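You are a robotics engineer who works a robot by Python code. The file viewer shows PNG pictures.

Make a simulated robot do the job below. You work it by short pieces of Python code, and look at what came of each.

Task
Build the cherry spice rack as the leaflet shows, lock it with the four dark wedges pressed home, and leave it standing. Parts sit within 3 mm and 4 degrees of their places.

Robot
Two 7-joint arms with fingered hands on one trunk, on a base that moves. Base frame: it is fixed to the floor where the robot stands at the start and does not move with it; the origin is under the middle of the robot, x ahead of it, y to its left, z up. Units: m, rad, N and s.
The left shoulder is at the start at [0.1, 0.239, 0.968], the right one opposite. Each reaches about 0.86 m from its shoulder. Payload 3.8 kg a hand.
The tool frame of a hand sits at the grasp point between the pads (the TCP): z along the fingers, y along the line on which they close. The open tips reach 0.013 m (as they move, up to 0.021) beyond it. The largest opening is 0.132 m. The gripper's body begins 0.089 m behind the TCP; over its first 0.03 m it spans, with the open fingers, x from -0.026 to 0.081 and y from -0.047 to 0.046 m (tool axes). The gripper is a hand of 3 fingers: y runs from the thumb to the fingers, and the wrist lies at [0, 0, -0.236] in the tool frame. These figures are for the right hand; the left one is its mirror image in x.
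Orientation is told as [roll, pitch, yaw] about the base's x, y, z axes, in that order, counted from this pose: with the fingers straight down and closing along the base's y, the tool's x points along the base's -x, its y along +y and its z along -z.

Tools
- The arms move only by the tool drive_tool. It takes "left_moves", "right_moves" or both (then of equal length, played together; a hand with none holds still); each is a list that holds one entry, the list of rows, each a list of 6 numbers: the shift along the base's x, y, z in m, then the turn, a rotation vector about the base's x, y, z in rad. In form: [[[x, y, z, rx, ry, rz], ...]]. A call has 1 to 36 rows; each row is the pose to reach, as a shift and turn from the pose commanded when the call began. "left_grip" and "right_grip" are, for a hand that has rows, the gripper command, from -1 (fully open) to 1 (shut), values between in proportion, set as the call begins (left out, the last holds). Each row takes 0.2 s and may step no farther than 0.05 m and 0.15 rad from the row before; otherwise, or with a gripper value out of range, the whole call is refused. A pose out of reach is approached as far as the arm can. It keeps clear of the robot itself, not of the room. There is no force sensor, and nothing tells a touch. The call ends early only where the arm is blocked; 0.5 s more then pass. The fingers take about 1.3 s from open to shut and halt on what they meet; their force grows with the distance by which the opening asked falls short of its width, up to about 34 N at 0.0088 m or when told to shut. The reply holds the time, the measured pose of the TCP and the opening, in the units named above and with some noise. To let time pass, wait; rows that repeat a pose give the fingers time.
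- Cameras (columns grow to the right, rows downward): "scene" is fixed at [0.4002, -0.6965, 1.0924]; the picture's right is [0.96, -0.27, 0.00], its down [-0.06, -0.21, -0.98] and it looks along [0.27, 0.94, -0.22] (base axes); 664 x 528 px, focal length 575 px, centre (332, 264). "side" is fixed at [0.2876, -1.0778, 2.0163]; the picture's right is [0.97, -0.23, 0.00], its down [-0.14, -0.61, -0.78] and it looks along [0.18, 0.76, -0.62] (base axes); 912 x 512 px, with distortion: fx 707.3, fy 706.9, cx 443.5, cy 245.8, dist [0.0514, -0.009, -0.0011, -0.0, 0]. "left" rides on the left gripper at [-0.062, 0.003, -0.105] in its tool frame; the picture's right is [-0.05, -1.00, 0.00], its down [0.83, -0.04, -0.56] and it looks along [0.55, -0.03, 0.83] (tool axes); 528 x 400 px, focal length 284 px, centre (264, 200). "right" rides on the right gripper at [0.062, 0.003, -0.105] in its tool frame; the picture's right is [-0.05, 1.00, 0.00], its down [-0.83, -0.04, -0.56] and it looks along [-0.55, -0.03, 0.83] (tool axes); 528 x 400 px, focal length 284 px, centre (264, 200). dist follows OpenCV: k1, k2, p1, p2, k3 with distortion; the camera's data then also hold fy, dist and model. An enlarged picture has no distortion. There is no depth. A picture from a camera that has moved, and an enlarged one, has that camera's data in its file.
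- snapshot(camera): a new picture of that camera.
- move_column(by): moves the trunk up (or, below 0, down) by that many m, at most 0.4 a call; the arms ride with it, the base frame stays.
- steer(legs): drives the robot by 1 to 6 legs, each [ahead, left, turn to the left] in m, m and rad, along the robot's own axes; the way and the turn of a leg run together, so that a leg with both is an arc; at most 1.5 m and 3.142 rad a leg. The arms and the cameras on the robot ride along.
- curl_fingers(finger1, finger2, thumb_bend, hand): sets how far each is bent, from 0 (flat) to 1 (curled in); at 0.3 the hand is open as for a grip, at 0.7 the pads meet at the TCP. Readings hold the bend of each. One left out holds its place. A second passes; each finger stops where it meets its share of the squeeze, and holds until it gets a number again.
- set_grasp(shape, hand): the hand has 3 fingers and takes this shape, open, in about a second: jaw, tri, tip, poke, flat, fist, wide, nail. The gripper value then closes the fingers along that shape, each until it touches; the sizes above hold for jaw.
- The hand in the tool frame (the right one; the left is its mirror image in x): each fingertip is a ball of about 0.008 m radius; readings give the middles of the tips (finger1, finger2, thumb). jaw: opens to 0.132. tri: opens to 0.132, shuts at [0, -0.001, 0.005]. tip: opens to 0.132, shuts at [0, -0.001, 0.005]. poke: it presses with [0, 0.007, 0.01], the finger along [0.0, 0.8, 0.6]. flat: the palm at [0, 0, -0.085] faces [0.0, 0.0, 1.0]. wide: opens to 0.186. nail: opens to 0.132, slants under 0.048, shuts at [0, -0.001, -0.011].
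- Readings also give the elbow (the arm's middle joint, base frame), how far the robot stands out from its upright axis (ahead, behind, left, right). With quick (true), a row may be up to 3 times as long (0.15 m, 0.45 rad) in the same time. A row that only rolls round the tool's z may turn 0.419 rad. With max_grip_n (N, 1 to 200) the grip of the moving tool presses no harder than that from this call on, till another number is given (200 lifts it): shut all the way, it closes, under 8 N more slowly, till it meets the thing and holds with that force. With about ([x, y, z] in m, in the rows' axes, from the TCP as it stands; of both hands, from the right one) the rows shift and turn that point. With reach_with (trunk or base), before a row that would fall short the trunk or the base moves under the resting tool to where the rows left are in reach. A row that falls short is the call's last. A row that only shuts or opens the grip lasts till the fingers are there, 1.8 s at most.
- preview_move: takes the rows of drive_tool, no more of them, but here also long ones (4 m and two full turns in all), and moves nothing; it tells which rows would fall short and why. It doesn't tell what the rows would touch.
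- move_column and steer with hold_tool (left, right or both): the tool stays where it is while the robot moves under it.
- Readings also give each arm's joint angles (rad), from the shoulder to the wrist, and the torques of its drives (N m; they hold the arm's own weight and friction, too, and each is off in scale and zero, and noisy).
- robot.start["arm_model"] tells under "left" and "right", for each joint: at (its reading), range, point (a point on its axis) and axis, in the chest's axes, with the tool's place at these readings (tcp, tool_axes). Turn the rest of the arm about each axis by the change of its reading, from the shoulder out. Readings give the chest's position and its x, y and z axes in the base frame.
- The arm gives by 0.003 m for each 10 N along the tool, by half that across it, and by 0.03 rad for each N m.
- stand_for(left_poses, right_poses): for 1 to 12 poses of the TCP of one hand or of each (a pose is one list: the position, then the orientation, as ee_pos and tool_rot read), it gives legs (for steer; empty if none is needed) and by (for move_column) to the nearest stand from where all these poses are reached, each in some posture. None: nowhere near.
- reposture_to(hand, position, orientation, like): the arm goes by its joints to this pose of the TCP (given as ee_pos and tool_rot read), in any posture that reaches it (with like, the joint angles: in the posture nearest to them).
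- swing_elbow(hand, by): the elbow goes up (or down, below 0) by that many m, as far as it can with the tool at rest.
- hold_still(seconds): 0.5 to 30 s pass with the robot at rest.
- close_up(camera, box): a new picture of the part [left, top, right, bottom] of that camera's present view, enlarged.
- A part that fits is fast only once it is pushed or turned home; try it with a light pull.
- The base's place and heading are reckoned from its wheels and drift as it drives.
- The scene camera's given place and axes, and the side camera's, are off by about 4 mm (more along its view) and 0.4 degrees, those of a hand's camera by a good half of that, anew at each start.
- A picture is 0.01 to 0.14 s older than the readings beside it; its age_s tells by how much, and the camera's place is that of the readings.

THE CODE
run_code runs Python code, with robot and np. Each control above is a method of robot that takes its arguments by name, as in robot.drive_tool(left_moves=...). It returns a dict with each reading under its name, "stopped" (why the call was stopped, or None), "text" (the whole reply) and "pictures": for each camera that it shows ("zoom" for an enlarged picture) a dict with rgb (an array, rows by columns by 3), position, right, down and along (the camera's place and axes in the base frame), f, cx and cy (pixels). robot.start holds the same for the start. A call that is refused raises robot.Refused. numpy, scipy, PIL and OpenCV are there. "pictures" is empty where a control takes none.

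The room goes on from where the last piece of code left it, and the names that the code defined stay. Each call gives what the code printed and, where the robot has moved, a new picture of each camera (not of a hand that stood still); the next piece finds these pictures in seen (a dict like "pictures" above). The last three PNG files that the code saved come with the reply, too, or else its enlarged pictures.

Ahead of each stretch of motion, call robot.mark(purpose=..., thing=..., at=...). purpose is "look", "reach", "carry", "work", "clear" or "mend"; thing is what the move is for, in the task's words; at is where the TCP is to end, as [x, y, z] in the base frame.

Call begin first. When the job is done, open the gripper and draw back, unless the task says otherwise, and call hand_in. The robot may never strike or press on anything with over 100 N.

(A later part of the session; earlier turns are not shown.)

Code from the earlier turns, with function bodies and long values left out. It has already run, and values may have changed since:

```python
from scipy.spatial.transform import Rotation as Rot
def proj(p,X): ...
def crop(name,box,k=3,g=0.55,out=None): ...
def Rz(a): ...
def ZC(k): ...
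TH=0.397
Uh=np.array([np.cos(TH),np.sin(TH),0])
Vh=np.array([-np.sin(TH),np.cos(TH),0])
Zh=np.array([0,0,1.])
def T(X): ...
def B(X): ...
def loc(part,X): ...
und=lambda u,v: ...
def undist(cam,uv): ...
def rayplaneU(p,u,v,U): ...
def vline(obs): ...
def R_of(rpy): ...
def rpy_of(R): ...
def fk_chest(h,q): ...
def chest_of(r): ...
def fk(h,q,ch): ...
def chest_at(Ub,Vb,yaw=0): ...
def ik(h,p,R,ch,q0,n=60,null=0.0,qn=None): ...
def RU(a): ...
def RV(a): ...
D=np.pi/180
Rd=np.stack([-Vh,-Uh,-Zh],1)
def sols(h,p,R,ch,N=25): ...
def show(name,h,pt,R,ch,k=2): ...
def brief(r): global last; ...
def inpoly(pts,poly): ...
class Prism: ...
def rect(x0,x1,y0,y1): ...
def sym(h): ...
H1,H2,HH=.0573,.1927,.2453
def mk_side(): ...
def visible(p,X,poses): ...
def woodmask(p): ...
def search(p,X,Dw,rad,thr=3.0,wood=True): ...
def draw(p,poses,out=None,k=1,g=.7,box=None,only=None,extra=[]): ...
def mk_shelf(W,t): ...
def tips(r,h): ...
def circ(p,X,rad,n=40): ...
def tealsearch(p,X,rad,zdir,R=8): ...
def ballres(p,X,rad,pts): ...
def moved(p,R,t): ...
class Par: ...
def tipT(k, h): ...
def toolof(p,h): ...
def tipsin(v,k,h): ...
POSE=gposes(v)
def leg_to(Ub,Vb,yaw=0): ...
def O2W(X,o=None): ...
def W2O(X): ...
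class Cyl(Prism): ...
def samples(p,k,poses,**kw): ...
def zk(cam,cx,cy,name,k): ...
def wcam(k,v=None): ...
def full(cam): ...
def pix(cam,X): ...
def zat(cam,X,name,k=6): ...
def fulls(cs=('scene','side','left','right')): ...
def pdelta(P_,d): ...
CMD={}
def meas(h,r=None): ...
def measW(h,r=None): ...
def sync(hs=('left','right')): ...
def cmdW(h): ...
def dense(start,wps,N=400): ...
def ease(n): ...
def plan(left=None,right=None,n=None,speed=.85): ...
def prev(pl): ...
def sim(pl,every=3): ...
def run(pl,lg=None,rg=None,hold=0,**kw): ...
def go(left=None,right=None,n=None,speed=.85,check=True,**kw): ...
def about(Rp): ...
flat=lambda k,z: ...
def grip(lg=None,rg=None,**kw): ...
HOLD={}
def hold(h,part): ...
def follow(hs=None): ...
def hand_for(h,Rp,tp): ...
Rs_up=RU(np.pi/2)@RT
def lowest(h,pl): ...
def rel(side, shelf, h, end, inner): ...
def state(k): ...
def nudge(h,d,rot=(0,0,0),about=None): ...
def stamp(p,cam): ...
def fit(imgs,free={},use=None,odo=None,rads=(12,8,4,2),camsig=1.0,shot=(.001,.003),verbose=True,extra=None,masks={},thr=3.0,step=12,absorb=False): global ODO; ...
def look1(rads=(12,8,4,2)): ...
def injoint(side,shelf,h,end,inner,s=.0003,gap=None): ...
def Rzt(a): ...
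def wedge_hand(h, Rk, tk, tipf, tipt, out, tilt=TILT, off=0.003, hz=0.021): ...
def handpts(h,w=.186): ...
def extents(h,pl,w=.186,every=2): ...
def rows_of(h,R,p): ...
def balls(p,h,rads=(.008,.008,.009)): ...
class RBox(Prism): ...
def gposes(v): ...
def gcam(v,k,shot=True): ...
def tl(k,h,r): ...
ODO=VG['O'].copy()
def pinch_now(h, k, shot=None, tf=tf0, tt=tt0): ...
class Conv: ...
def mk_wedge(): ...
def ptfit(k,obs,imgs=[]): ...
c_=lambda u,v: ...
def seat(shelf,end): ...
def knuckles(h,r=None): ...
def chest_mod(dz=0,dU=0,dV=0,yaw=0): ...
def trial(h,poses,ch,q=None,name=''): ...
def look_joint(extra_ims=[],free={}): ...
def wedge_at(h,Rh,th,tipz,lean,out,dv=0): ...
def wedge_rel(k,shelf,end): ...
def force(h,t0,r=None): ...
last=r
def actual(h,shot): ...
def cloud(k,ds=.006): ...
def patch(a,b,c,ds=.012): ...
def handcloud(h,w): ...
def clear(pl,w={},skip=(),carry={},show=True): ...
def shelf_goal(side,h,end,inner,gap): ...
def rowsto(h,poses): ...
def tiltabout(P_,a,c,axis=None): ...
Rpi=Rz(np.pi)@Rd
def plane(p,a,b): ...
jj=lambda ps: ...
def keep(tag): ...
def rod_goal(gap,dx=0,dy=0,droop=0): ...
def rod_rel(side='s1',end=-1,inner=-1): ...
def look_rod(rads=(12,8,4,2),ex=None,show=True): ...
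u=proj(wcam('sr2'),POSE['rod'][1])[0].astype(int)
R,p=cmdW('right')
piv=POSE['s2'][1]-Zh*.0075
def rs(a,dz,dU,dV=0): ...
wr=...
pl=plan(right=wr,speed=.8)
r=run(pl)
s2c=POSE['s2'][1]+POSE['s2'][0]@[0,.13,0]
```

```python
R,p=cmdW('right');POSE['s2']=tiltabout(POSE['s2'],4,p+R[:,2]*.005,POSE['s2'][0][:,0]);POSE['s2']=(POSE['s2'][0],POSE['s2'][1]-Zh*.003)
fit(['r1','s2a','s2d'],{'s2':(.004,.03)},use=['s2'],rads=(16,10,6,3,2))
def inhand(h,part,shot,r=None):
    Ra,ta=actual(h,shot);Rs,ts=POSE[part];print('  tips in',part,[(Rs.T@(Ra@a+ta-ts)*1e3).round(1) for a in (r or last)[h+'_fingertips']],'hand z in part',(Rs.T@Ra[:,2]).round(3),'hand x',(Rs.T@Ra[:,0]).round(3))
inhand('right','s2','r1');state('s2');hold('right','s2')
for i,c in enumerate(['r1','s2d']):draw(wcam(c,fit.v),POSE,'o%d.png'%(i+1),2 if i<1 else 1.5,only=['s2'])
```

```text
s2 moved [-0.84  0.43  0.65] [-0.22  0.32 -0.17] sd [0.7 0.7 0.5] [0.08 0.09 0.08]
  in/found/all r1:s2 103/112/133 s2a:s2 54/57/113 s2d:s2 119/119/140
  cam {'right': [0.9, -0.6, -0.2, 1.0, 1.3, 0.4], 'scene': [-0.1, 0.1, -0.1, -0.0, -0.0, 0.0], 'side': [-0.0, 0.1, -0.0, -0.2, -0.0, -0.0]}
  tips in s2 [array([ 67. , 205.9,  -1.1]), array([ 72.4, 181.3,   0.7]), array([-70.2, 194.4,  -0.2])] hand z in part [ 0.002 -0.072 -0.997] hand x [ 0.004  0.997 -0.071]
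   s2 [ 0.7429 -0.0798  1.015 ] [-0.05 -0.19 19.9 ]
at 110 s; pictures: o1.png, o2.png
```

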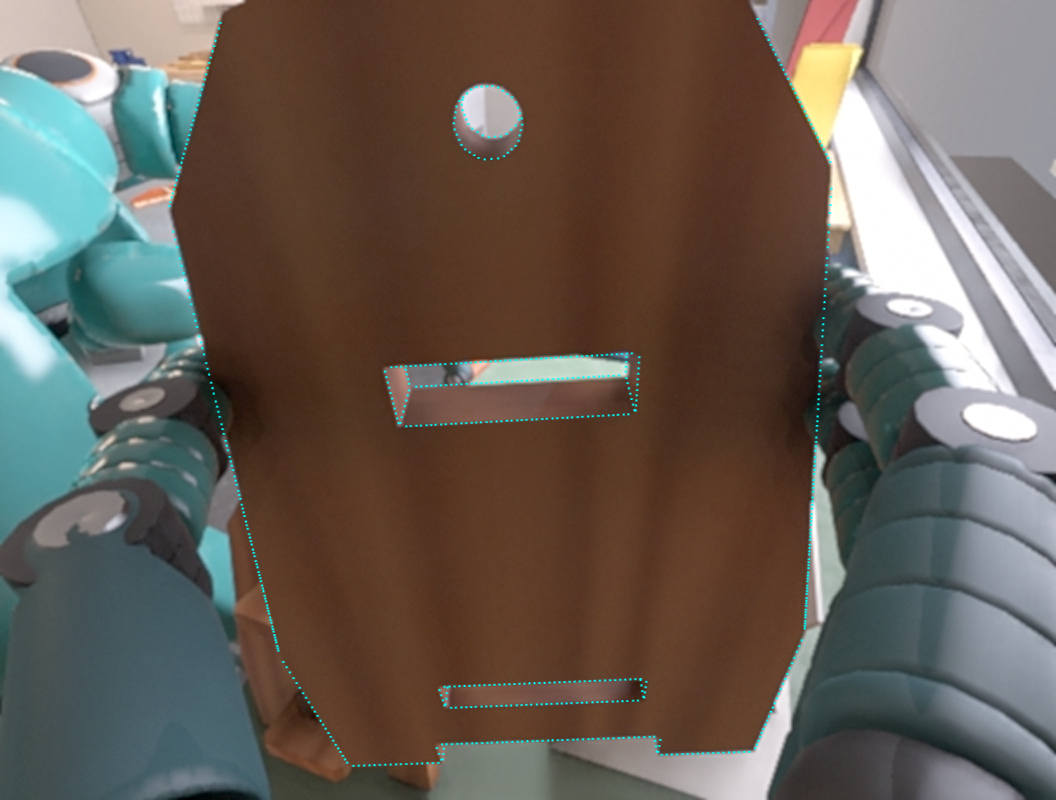

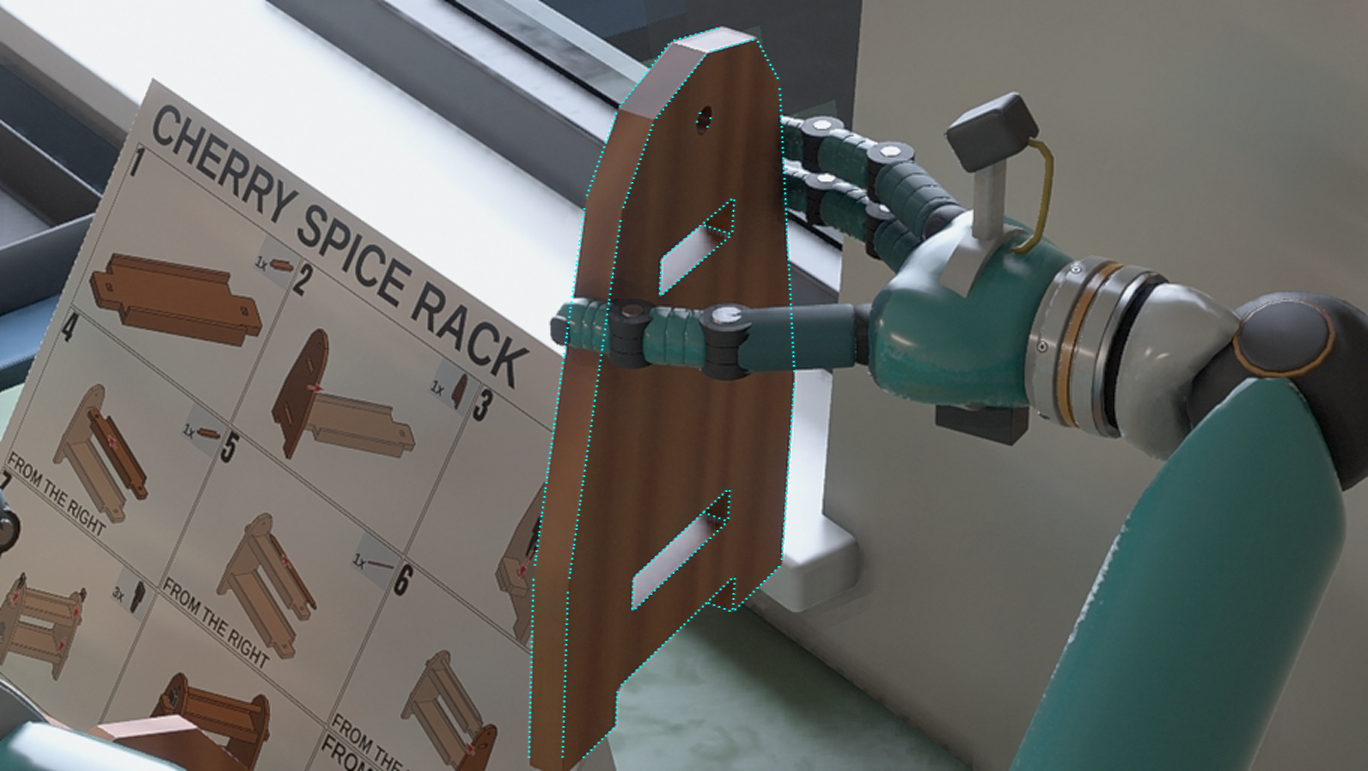

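```python
x0,y0,h0=last['robot x, y, heading'];bw=T(O2W(np.array([x0,y0,0])));yaw0=h0+ODO[2]-TH;print(bw,yaw0/D)
Ub,Vb=.14,.125
ch3=chest_mod(0,Ub-bw[0],Vb-bw[1],-yaw0)
R,p=cmdW('right');Rb,pb=Rz(-yaw0)@R,B([Ub,Vb,0])+Rz(-yaw0)@(p-B([bw[0],bw[1],0]));print('right after',T(pb))
Rh_,ph_=hand_for('right',Rs_up,B([.545,.39,.96]))
q=trial('right',[(Rb,pb),hand_for('right',Rs_up,B([.55,0,1.06])),(Rh_,ph_),(RU(50*D)@Rpi,B([.54,.27,1.12])),(RU(-9*D)@Rpi,B([.54,.19,.90])),(RU(11*D)@Rpi,B([.54,.14,.97]))],ch3)
RL=RU(-78*D)@Rd
q=trial('left',[cmdW('left'),(RU(-40*D)@Rd,B([.545,.33,1.04])),(RL,B([.545,.39,1.068])),(RL,B([.54,.39,.87])),(RL,B([.54,.27,.858]))],ch3)
```

```text
[0.2122 0.0355 0.0001] 28.42603822303706
right after [ 0.5512 -0.2346  1.21  ]
    r [ 0.63  1.02  0.53  1.47  2.36 -1.73  0.75] elb [ 0.31 -0.38  1.04] err 0.0000 worst 0.0000
    r [ 0.92  0.76  0.2   1.89  2.12 -1.38  1.1 ] elb [ 0.4  -0.3   1.02] err 0.0000 worst 0.0000
    r [ 1.18  0.15 -0.6   1.7   1.33 -0.78  1.22] elb [ 0.45 -0.08  1.  ] err 0.0000 worst 0.0000
    r [ 1.47  0.53 -0.71  1.84  1.53 -1.23  1.51] elb [ 0.5  -0.16  1.12] err 0.0000 worst 0.0000
    r [ 1.81  0.32 -1.49  1.49  1.62 -1.52  1.53] elb [ 0.5  -0.06  1.19] err 0.0000 worst 0.0000
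    r [ 1.79  0.75 -1.37  1.88  1.7  -1.28  1.49] elb [ 0.49 -0.19  1.23] err 0.0000 worst 0.0000
    l [ 1.75  0.89 -1.36  1.96 -1.44  1.28  1.44] elb [0.47 0.5  1.23] err 0.0000 worst 0.0000
    l [ 1.37  1.61 -1.1   1.99 -0.82  1.07  0.55] elb [0.3  0.66 1.24] err 0.0000 worst 0.0000
    l [ 0.93  1.67 -1.    1.7  -0.01  1.23 -0.27] elb [0.26 0.68 1.21] err 0.0000 worst 0.0000
    l [ 0.73  1.31 -1.09  1.4  -0.15  1.24 -0.57] elb [0.29 0.66 1.09] err 0.0000 worst 0.0000
    l [ 0.77  1.18 -1.1   1.62 -0.24  0.9  -0.48] elb [0.32 0.64 1.06] err 0.0000 worst 0.0000
at 110 s; pictures: none, as the robot has not moved
```

```python
lg_=leg_to(.14,.125,0);print(lg_)
robot.mark(purpose='carry',thing='second side',at=W2O(pb).tolist())
r=robot.steer(legs=[lg_],hold_tool='left');brief(r);print(r['robot x, y, heading'],r['left_fingertips'],r['right_fingertips'])
sync();follow(['right']);fulls()
s2c=POSE['s2'][1]+POSE['s2'][0]@[0,.13,0];hole=POSE['s1'][1]+POSE['s1'][0]@[0,HH,-.0075]
ims=[zk('right',264,200,'r1',1),zk('left',255,345,'l2',4),zk('left',264,200,'l1',1),zat('scene',s2c-Zh*.04,'s2a',2.2),zat('side',s2c,'s2d',4),zat('scene',hole+Vh*.06,'sr',6),zat('scene',POSE['s1'][1]+Zh*.14,'sa',2.8)]
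for i,c in enumerate(['l2','s2a','s2d']):draw(wcam(c),POSE,'o%d.png'%(i+1),2 if i<1 else 1.5)
```

```text
[-0.04846687007855678, 0.10558686092261522, -0.49612796028975487]
t 114.5 stopped None
  l T [0.5403 0.1644 0.966 ] w 0.01 q [ 1.39  0.74 -0.9   1.96 -1.66  1.67  1.45] elb [0.468 0.49  1.117]
  r T [ 0.5548 -0.2285  1.209 ] w 0.1251 q [ 0.42  1.36  0.24  1.47  2.76 -1.5   0.42] elb [ 0.251 -0.424  1.115]
[0.0789, 0.1713, 0.402] [[-0.0124, 0.0124, 0.005], [0.0124, 0.0128, 0.0047], [0.0, -0.0141, 0.0039]] [[0.0123, 0.066, 0.0056], [-0.0124, 0.0715, 0.0056], [0.0001, -0.0711, 0.0053]]
at 114 s; pictures: scene, right, side, o1.png, o2.png, o3.png
```

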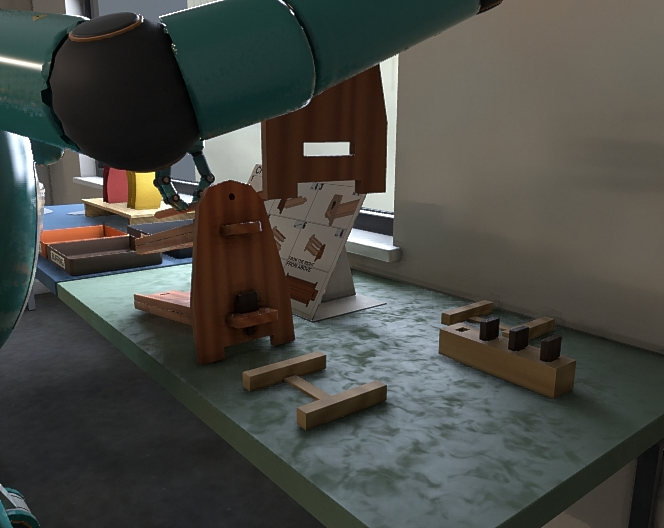

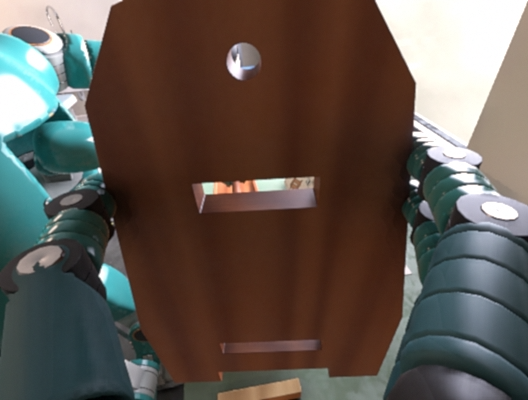

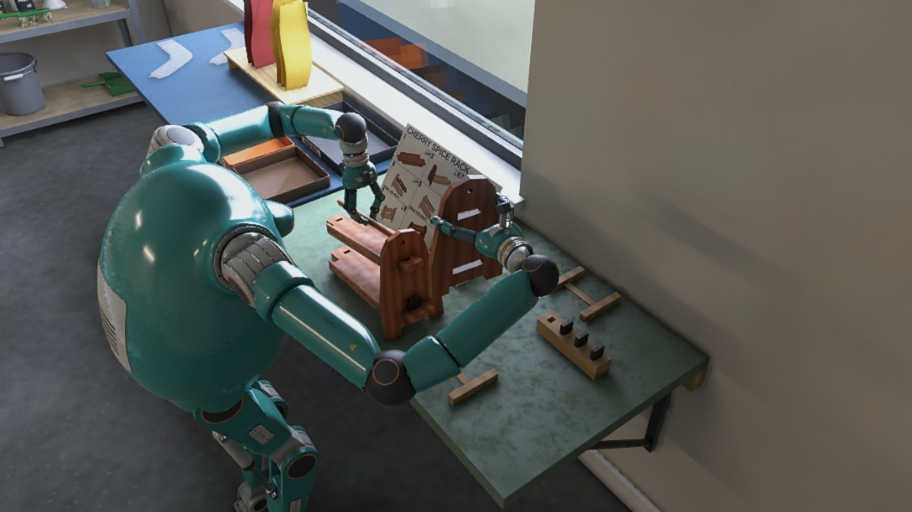

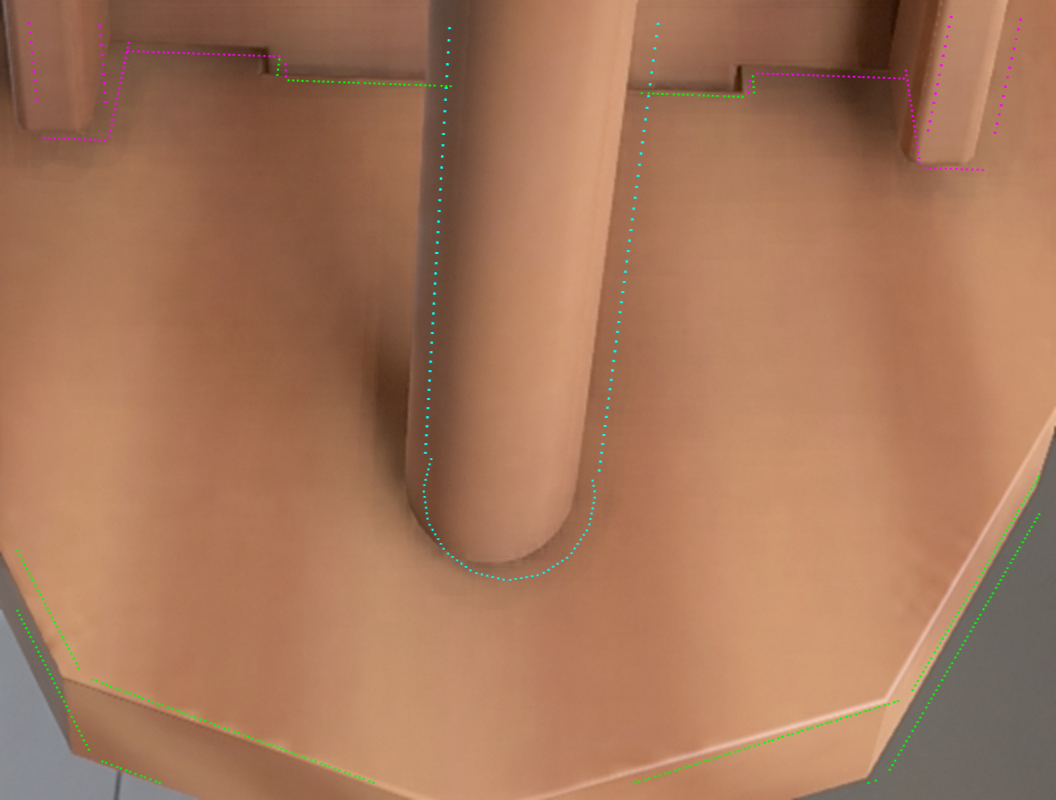

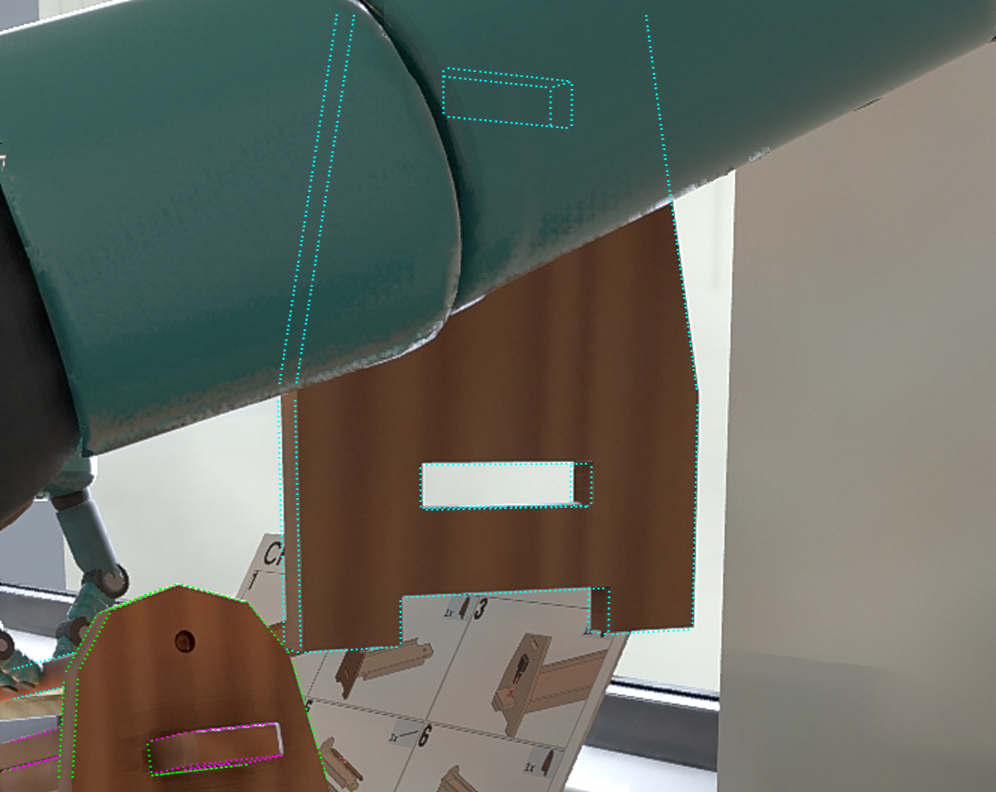

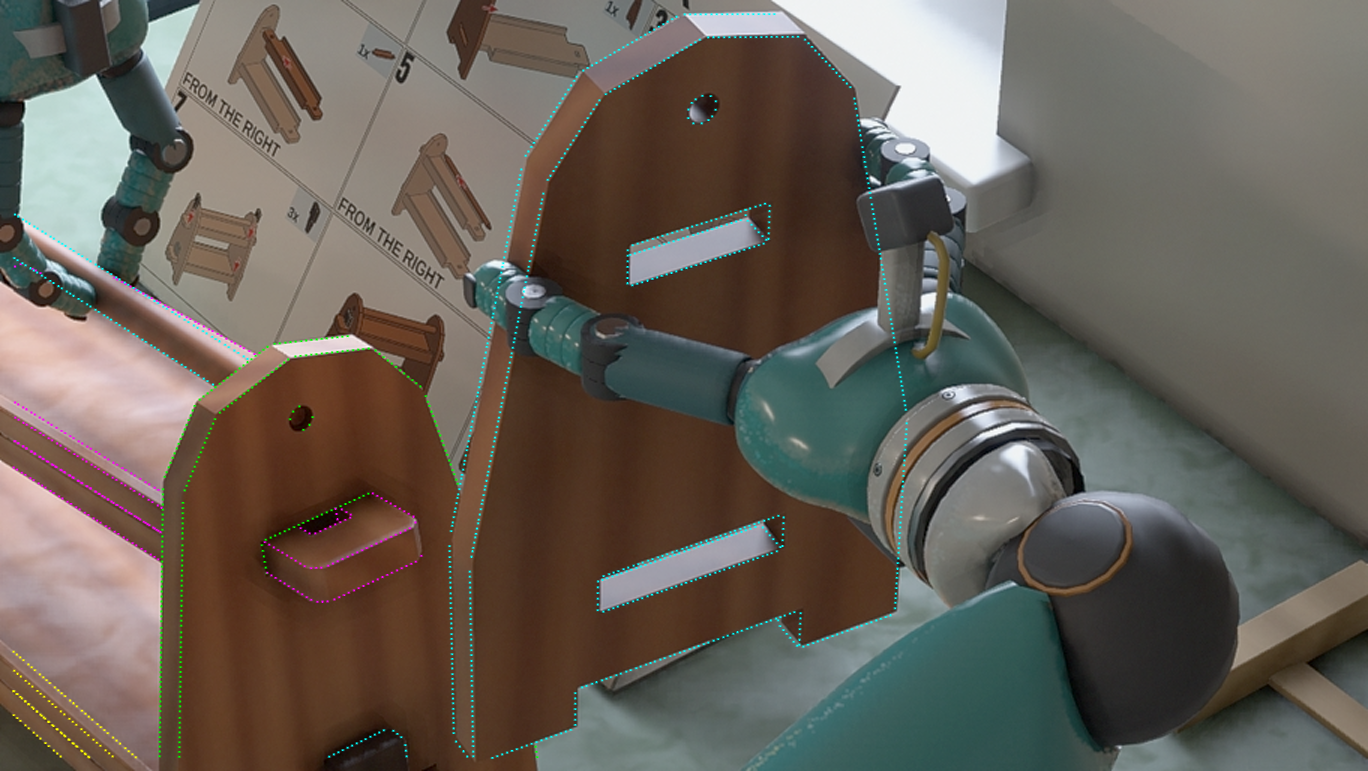

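```python
fit(ims,{'rod':(.003,.02),'s1':(.0007,.003),'n':(.0015,.005),'s2':(.003,.01)},use=['rod','s1','n','s2'],odo=[.006,.006,.012,.0002],rads=(14,10,6,3,2),extra=injoint('s1','n',H2,-1,-1))
rod_rel();state('s1');rel('s1','n',H2,-1,-1);state('s2');inhand('right','s2','r1')
for h,s_ in(('left','l1'),('right','r1')):print(h,'actual',T(actual(h,s_)[1]),'cmd',T(cmdW(h)[1]))
Ra,ta=actual('left','l1');print('  rod in hand',(Ra.T@(POSE['rod'][1]-ta)*1e3).round(1),(Ra.T@POSE['rod'][0][:,1]).round(4))
hold('right','s2');hold('left','rod')
for i,c in enumerate(['l2','sr']):draw(wcam(c,fit.v),POSE,'o%d.png'%(i+1),2 if i<1 else 1.5)
r=robot.preview_move(right_moves=[[[0,0,.01,0,0,0]]]);print({k:(v if k!='text' else v[:300]) for k,v in r.items()})
```

```text
rod moved [ 0.21  0.48 -0.52] [ 0.13 -0.03 -0.15] sd [0.5 0.8 0.4] [0.08 1.12 0.25]
  s1 moved [-0.07  0.22  0.01] [ 0.03 -0.01  0.02] sd [0.4 0.5 0.4] [0.09 0.06 0.09]
  n moved [-0.33  0.78 -0.2 ] [-0.02 -0.01  0.06] sd [0.5 0.5 0.4] [0.04 0.09 0.11]
  s2 moved [1.36 0.12 0.56] [ 0.06 -0.08  0.11] sd [0.4 0.5 0.4] [0.06 0.06 0.11]
  ODO [-0.0006  0.0007 -0.0092  0.0001] sd [0.0009 0.0014 0.0021 0.0002]
  in/found/all r1:s2 106/113/133 l2:rod 28/32/34 l2:s1 58/67/67 l2:n 10/10/14 l1:rod 20/21/24 l1:s1 27/31/35 s2a:rod 5/5/7 s2a:s1 26/35/45 s2a:n 15/20/20 s2a:s2 93/98/156 s2d:rod 11/12/21 s2d:s1 58/59/71 s2d:n 32/38/47 s2d:s2 147/159/196 sr:rod 14/14/19 sr:s1 81/107/122 sr:n 43/52/65 sr:s2 12/12/13 sa:rod 9/11/15 sa:s1 103/113/148 sa:n 50/64/69 sa:s2 35/36/39
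  cam {'right': [0.5, 0.1, 0.1, 0.6, 0.8, 0.1], 'left[': [-0.5, -0.2, 0.0, -0.5, -1.8, 0.9], 'scene': [0.1, 0.0, -0.2, -0.0, 0.2, 0.1], 'side': [0.0, -0.1, -0.1, 0.1, 0.0, -0.1]}
  peg tip vs hole: across 0.19 up -0.30 gap -12.83 mm; axis across 0.66 up -0.45 deg
   s1 [ 0.5384 -0.0443  0.7517] [-11.25   0.16  -0.12]
  tenon end vs slot: across 0.24  up 2.05  gap -51.84 mm; turn about U,V,Z [-2.68  0.02  0.2 ]
   s2 [ 0.5528 -0.2268  1.0146] [-0.08 -0.19 -8.47]
  tips in s2 [array([ 66.9, 206. ,  -1. ]), array([ 72.3, 181.4,   0.8]), array([-70.2, 194.5,  -0.1])] hand z in part [ 0.001 -0.072 -0.997] hand x [ 0.004  0.997 -0.072]
left actual [0.5407 0.1602 0.9665] cmd [0.5415 0.1603 0.9661]
right actual [ 0.5522 -0.2319  1.2091] cmd [ 0.5524 -0.2327  1.2091]
  rod in hand [-1.  -0.9  6.8] [-0.9998 -0.0186  0.0131]
{'stopped': None, 'text': 'every row is in reach\nright fingertips at the last pose, as now bent (base frame): [[0.661, 0.028, 1.23], [0.667, 0.027, 1.206], [0.529, -0.009, 1.218]]', 'every row is in reach': '', 'right fingertips at the last pose, as now bent (base frame)': [[0.661, 0.028, 1.23], [0.667, 0.027, 1.206], [0.529, -0.009, 1.218]], 'pictures': {}}
at 114 s; pictures: scene, side, o1.png, o2.png
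```

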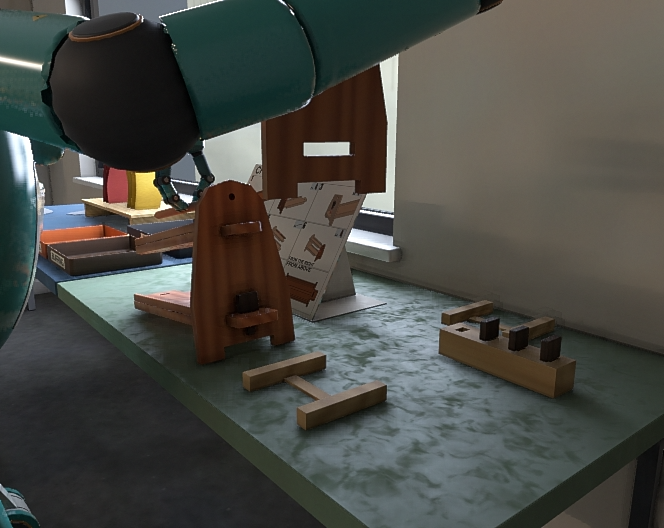

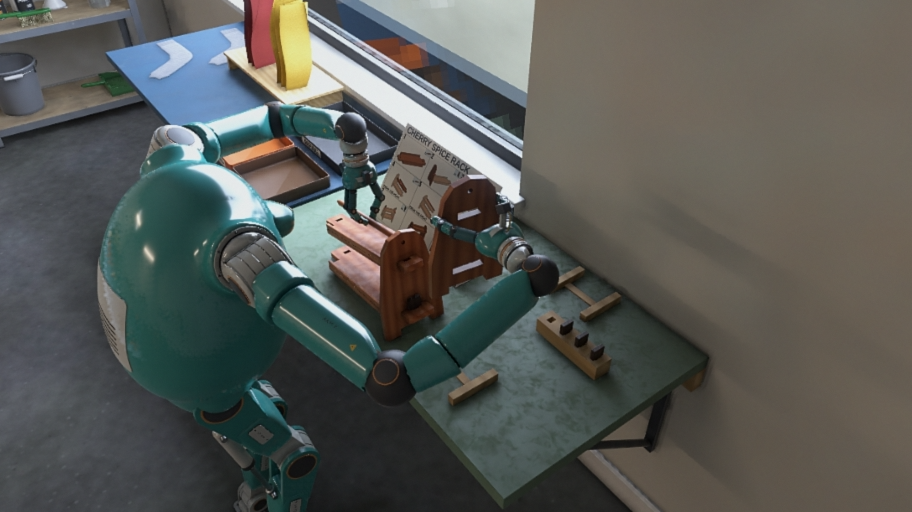

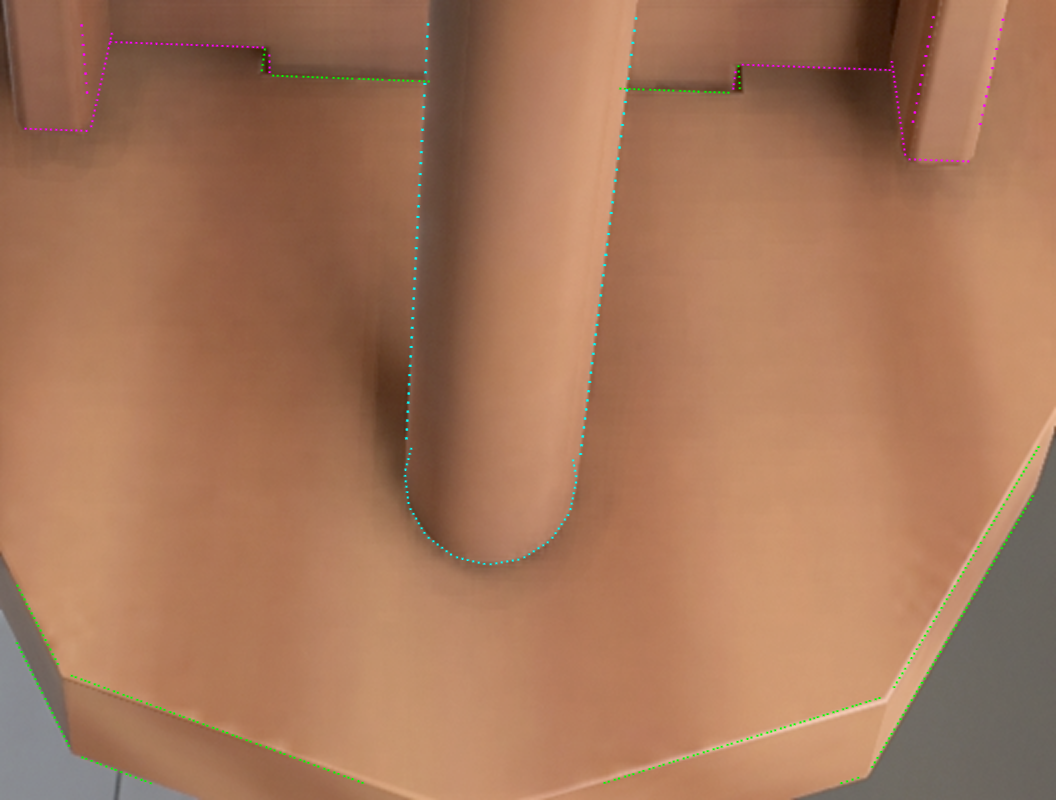

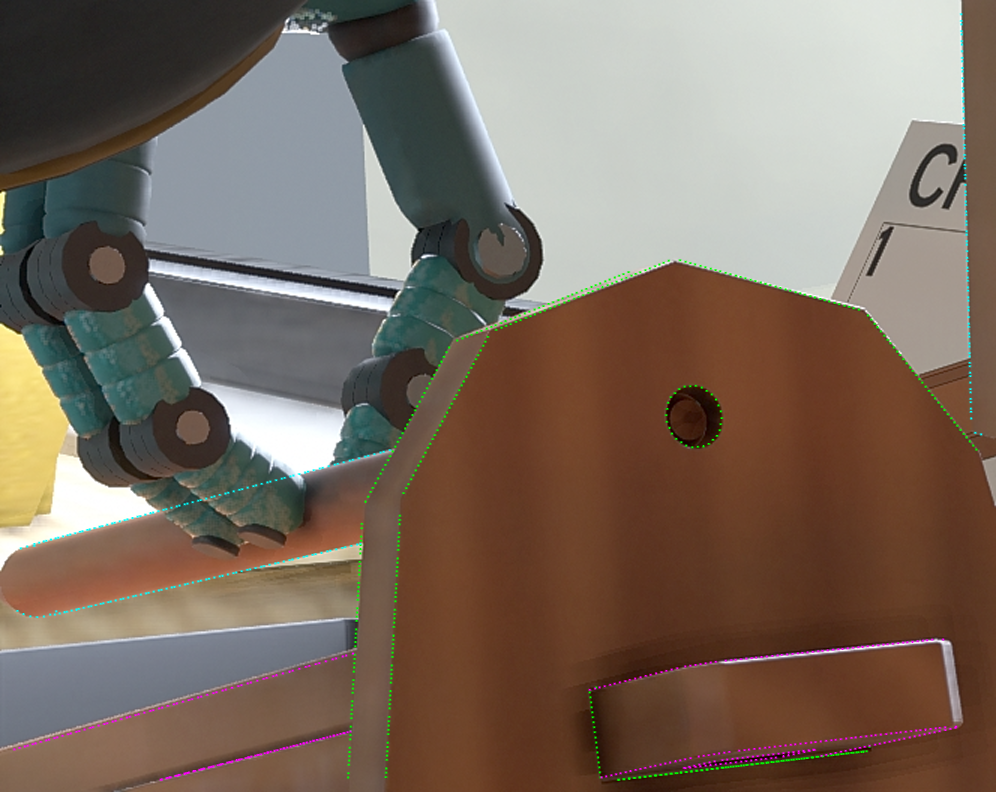

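```python
S2H=(Rs_up,B([.56,.075,1.048]))
wr=[hand_for('right',Rz(-3*D)@Rs_up,B([.558,-.09,1.048])),hand_for('right',*S2H)]
Rr_,tr_=POSE['rod'];Rg,tg=rod_goal(-14.2,dy=-.1,droop=3.0)
# keep the rod's own roll
ax=np.cross(Rr_[:,1],Rg[:,1]);Rg=Rot.from_rotvec(ax).as_matrix()@Rr_
wl=[hand_for('left',Rg,tg)]
print(T(wl[0][1]-cmdW('left')[1])*1e3)
pl=plan(left=wl,right=wr,speed=.8);assert prev(pl);clear(pl,{'right':.13,'left':.016})
def mutual(pl,w={}):
    out=[]
    for i in range(len(list(pl.values())[0][1])):
        cl={}
        for h in('left','right'):
            R_,p_=(pl[h][0][i].as_matrix(),pl[h][1][i]) if h in pl else CMD[h];hc=handcloud(h,w.get(h,.13));X=hc[:,:3]@R_.T+p_;rad=hc[:,3]
            if h in HOLD:k,Rr,tr=HOLD[h];c=(cloud(k)[::4]@Rr.T+tr)@R_.T+p_;X=np.vstack([X,c]);rad=np.r_[rad,np.zeros(len(c))]
            cl[h]=(X,rad)
        d=np.linalg.norm(cl['left'][0][:,None]-cl['right'][0][None],axis=2)-cl['left'][1][:,None]-cl['right'][1][None];out.append(int(d.min()*1e3))
    print('   hand to hand',out)
mutual(pl,{'left':.016})
```

```text
[-2.0826 -2.5688 -6.3718]
10 rows: every row is in reach
   l hand 34n 34n 33n 33n 32n 32n 31n 31n 30n 30n
   l arm 221 220 220 220 220 220 220 220 220 220
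   l rod 2s1 2s1 2s1 1s1 1s1 1s1 1s1 1s1 1s1 1s1
   end q [ 1.57  0.86 -1.18  1.98 -1.54  1.38  1.46] elb [0.47 0.51 1.18] err 0.0000
   r hand 277 266 254 242 229 220 216 200 191 187
   r arm 329 312 297 283 270 259 248 238 231 221
   r s2 163 145 122 104 76 46 33s1 39s1 54 64
   end q [ 0.98  0.81 -0.08  1.94  2.1  -1.11  1.05] elb [ 0.41 -0.3   1.04] err 0.0000
   hand to hand [216, 193, 162, 131, 99, 71, 56, 58, 66, 53]
at 114 s; pictures: scene, side
```

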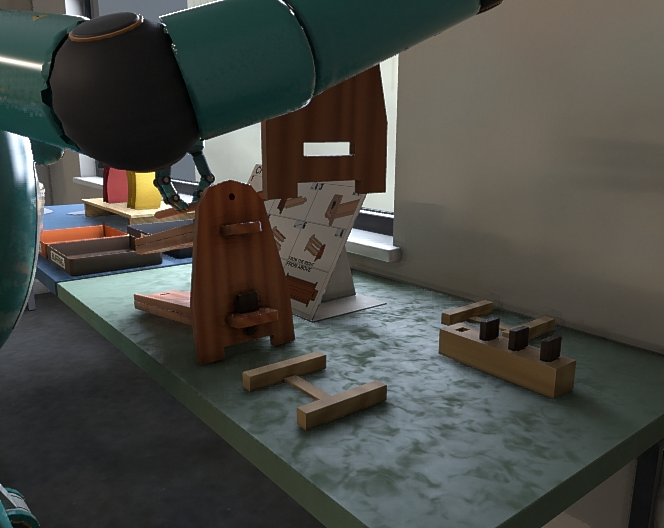

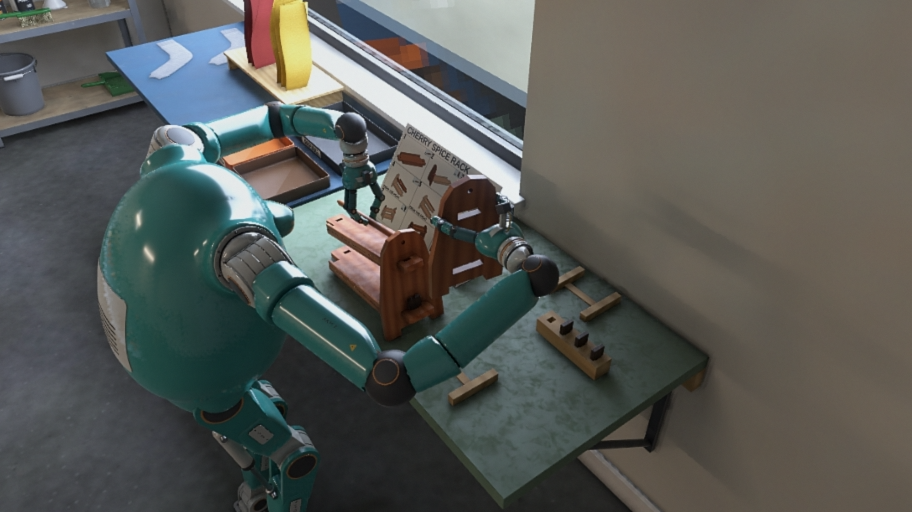

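```python
t0=np.array(last['left_joint torques'])
robot.mark(purpose='carry',thing='second side (right hand); rod eased home (left hand)',at=W2O(wr[-1][1]).tolist())
r=run(pl);follow();force('left',t0);fulls()
s2c=POSE['s2'][1]+POSE['s2'][0]@[0,.13,0];hole=POSE['s1'][1]+POSE['s1'][0]@[0,HH,-.0075]
ims=[zk('right',264,200,'r1',1),zk('left',255,345,'l2',4),zk('left',264,200,'l1',1),zat('side',s2c,'s2d',4),zat('scene',hole+Vh*.06,'sr',6),zat('scene',POSE['rod'][1]+Vh*.08,'sc',6),zat('scene',POSE['s1'][1]+Zh*.14,'sa',2.8)]
fit(ims,{'rod':(.002,.02),'s1':(.0007,.003),'n':(.0015,.005),'s2':(.002,.01)},use=['rod','s1','n','s2'],rads=(10,6,3,2),extra=injoint('s1','n',H2,-1,-1))
rod_rel();state('s1');rel('s1','n',H2,-1,-1);state('s2');inhand('right','s2','r1')
for i,c in enumerate(['l2','sr','s2d']):draw(wcam(c,fit.v),POSE,'o%d.png'%(i+1),2 if i<1 else 1.5)
```

```text
t 117.1 stopped None
  l T [0.5365 0.1606 0.961 ] w 0.0101 q [ 1.36  0.74 -0.89  1.98 -1.67  1.63  1.45] elb [0.467 0.494 1.11 ]
  r T [0.5611 0.0746 1.2402] w 0.1252 q [ 1.01  0.96 -0.21  1.94  2.25 -0.97  0.95] elb [ 0.397 -0.33   1.077]
   left lag mm [-1.7 -1.2  1.4] deg [ 0.14 -0.03 -0.22]
   right lag mm [ 0.3  1.4 -2.1] deg [-0.23 -0.03  0.29]
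  force by left hand ~ [ 0.2  0.8 -1.2]
  rod moved [-0.54 -0.46 -0.11] [-0.03  0.04  0.21] sd [0.4 0.7 0.4] [0.06 1.11 0.29]
  s1 moved [ 0.23  0.09 -0.17] [0.02 0.   0.01] sd [0.4 0.4 0.4] [0.1  0.06 0.1 ]
  n moved [-0.04  0.38 -0.31] [ 0.   -0.01  0.1 ] sd [0.4 0.5 0.4] [0.03 0.07 0.07]
  s2 moved [-0.31  0.05 -0.64] [-0.38 -0.09 -0.08] sd [0.6 0.7 0.6] [0.08 0.08 0.14]
  in/found/all r1:s2 115/126/134 l2:rod 29/32/34 l2:s1 63/70/70 l2:n 9/9/14 l1:rod 21/21/24 l1:s1 23/28/32 s2d:rod 5/5/12 s2d:n 9/9/11 s2d:s2 131/134/182 sr:rod 14/14/19 sr:s1 61/84/124 sr:n 53/61/66 sc:rod 20/21/25 sc:s1 42/46/68 sc:n 30/30/32 sa:rod 12/13/15 sa:s1 95/102/148 sa:n 50/64/69
  cam {'right': [-0.8, -1.0, -0.1, -1.3, 1.7, 1.4], 'left[': [-0.9, 0.8, -0.2, -1.8, -0.1, -0.4], 'side': [0.1, 0.1, 0.1, -0.0, 0.0, 0.1], 'scene': [0.2, 0.1, 0.1, -0.2, 0.3, 0.0]}
  peg tip vs hole: across -0.15 up 0.29 gap -14.65 mm; axis across -0.20 up -3.05 deg
   s1 [ 0.5387 -0.0442  0.7516] [-11.23   0.16  -0.11]
  tenon end vs slot: across 0.29  up 1.98  gap -51.45 mm; turn about U,V,Z [-2.7   0.    0.29]
   s2 [0.5597 0.0751 1.0474] [-0.38 -0.09 -0.08]
  tips in s2 [array([ 67.2, 206.3,  -1.2]), array([ 72.4, 181.9,  -0.2]), array([-70.7, 195. ,   0.6])] hand z in part [-0.004 -0.07  -0.998] hand x [ 0.004  0.998 -0.07 ]
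at 117 s; pictures: scene, right, left, side, o1.png, o2.png, o3.png
```

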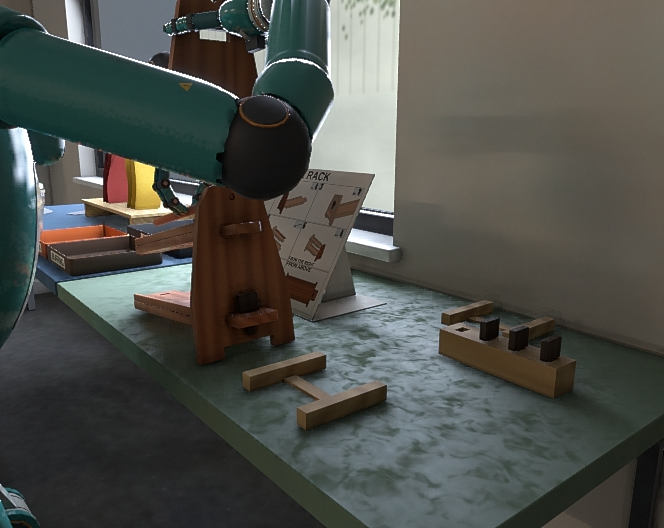

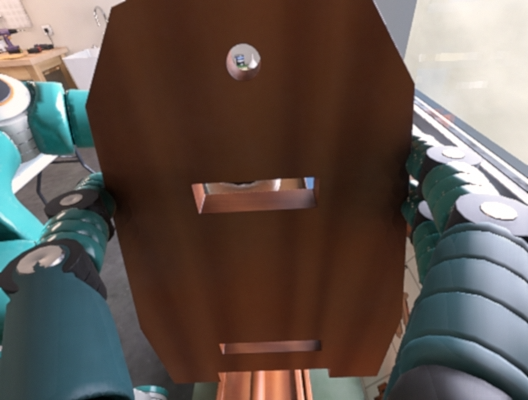

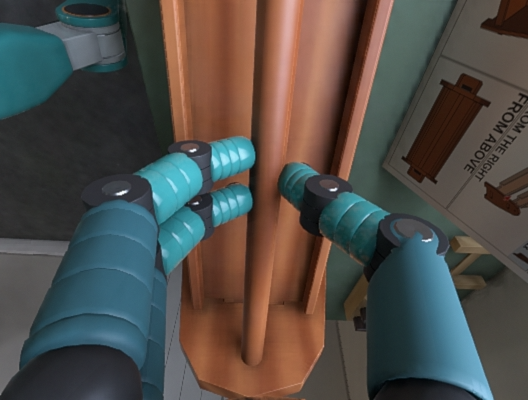

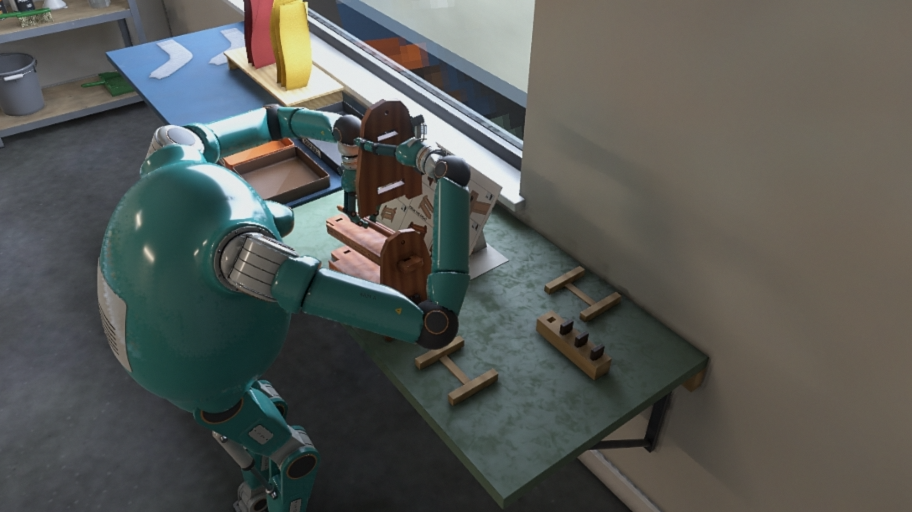

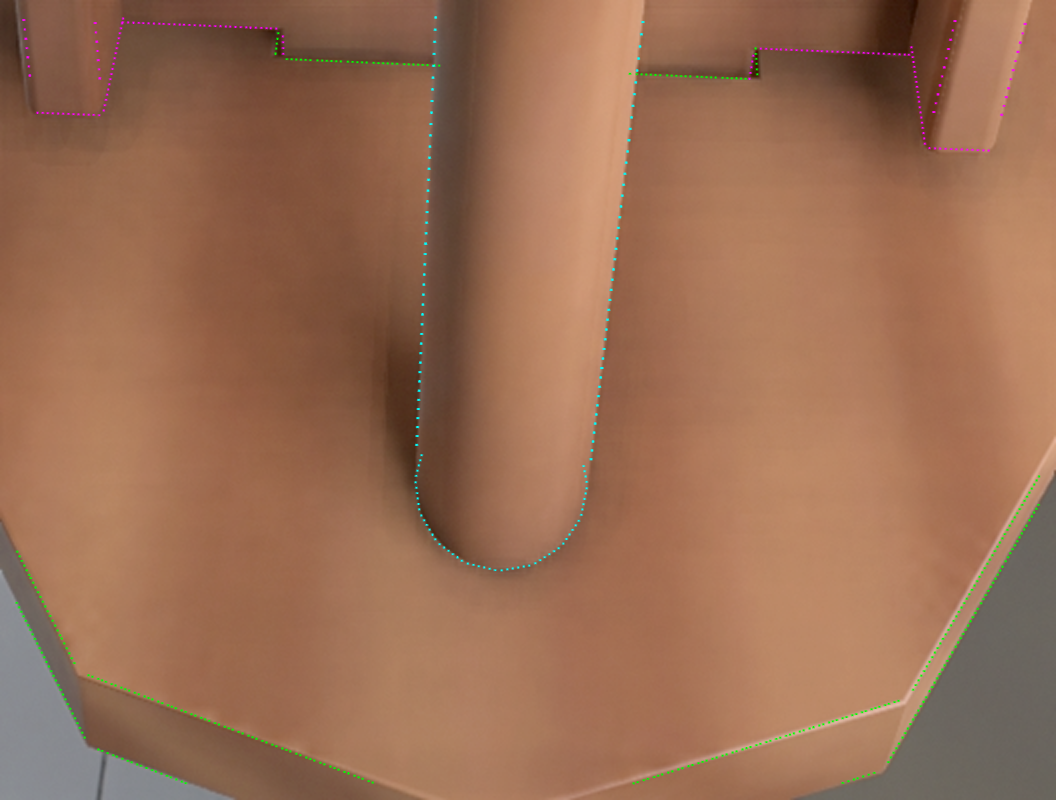

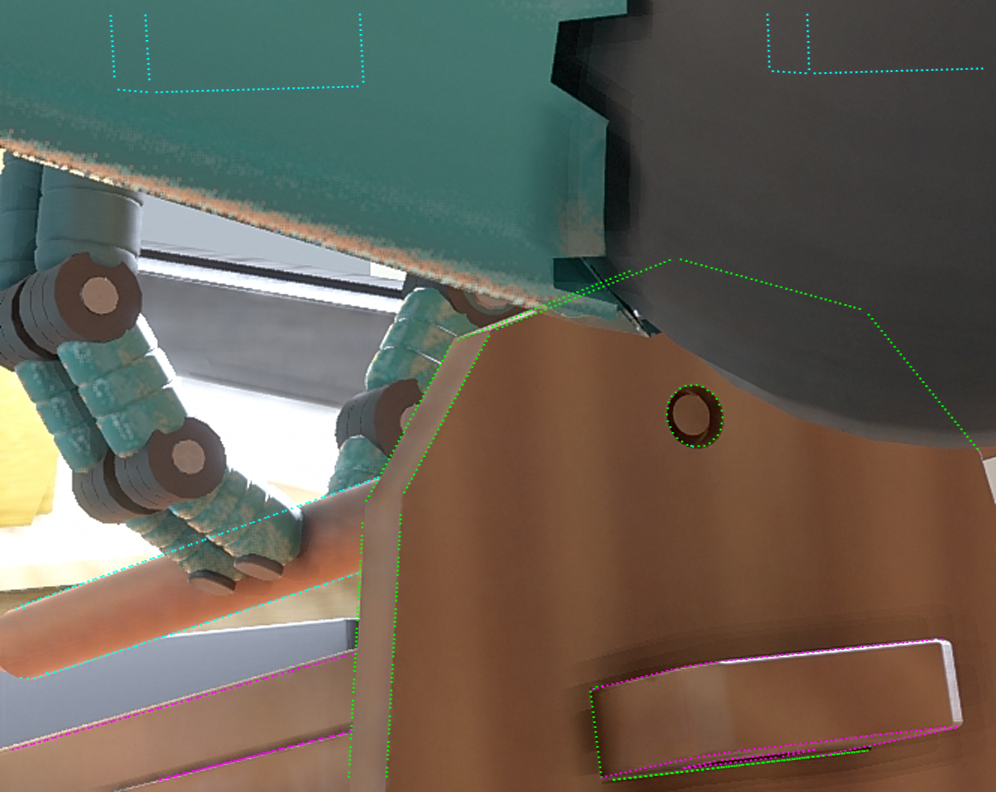

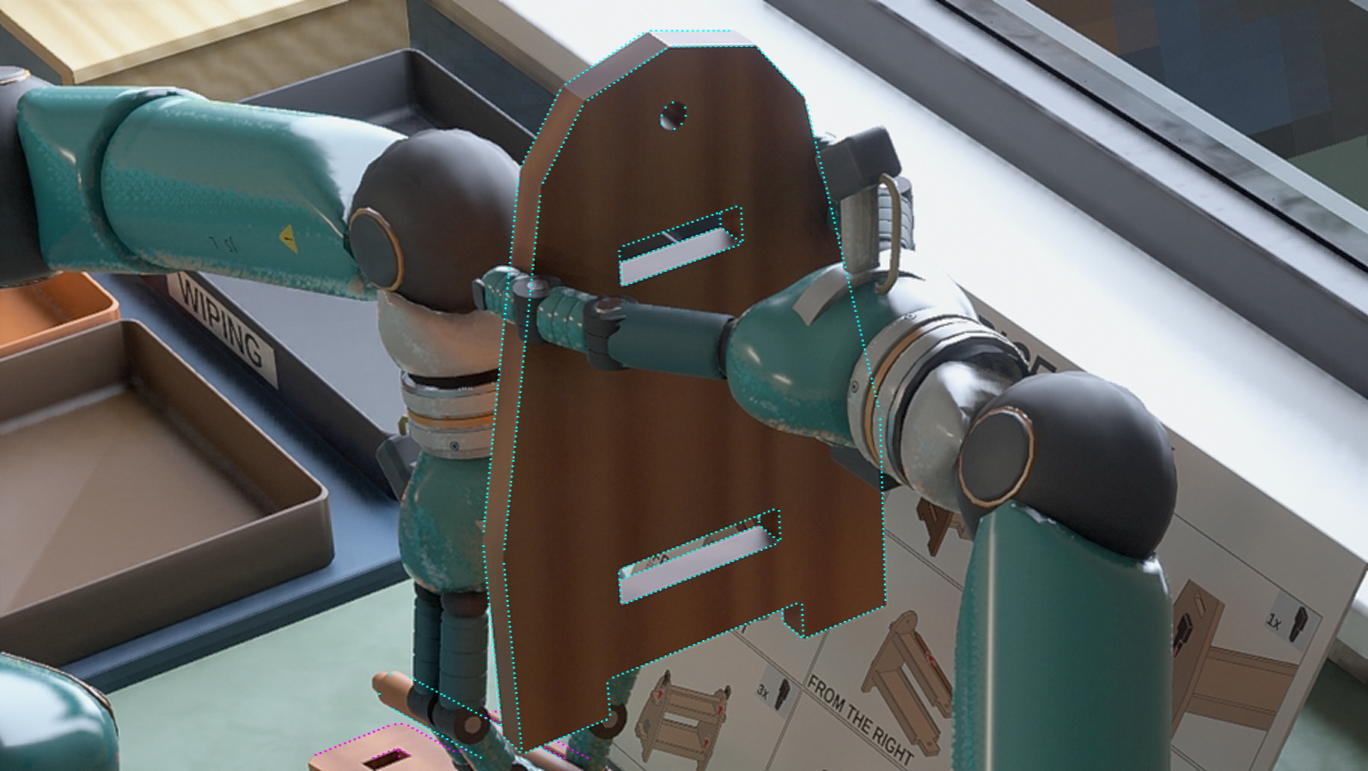

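```python
hold('right','s2');R,p=cmdW('left')
robot.mark(purpose='clear',thing='rod',at=W2O(p).tolist())
r=grip(lg=.6,max_grip_n=200);HOLD.pop('left',None);fulls()
ims=[zk('left',255,345,'l2',4),zk('left',264,200,'l1',1),zat('scene',hole+Vh*.06,'sr',6),zat('scene',POSE['rod'][1]+Vh*.08,'sc',6)]
for i,c in enumerate(['l2','sc']):draw(wcam(c),POSE,'o%d.png'%(i+1),2 if i<1 else 1.5)
```

```text
t 118.4 stopped None
  l T [0.5369 0.1608 0.9607] w 0.036 q [ 1.36  0.74 -0.89  1.98 -1.67  1.63  1.45] elb [0.466 0.496 1.108]
  r T [0.5612 0.0732 1.241 ] w 0.1252 q [ 1.01  0.96 -0.21  1.94  2.26 -0.98  0.94] elb [ 0.397 -0.33   1.077]
   left [[-0.0119, 0.0257, 0.0046], [0.0123, 0.0269, 0.0049], [0.0001, -0.0272, 0.0041]] [0.59, 0.59, 0.59]
at 118 s; pictures: scene, left, side, o1.png, o2.png
```

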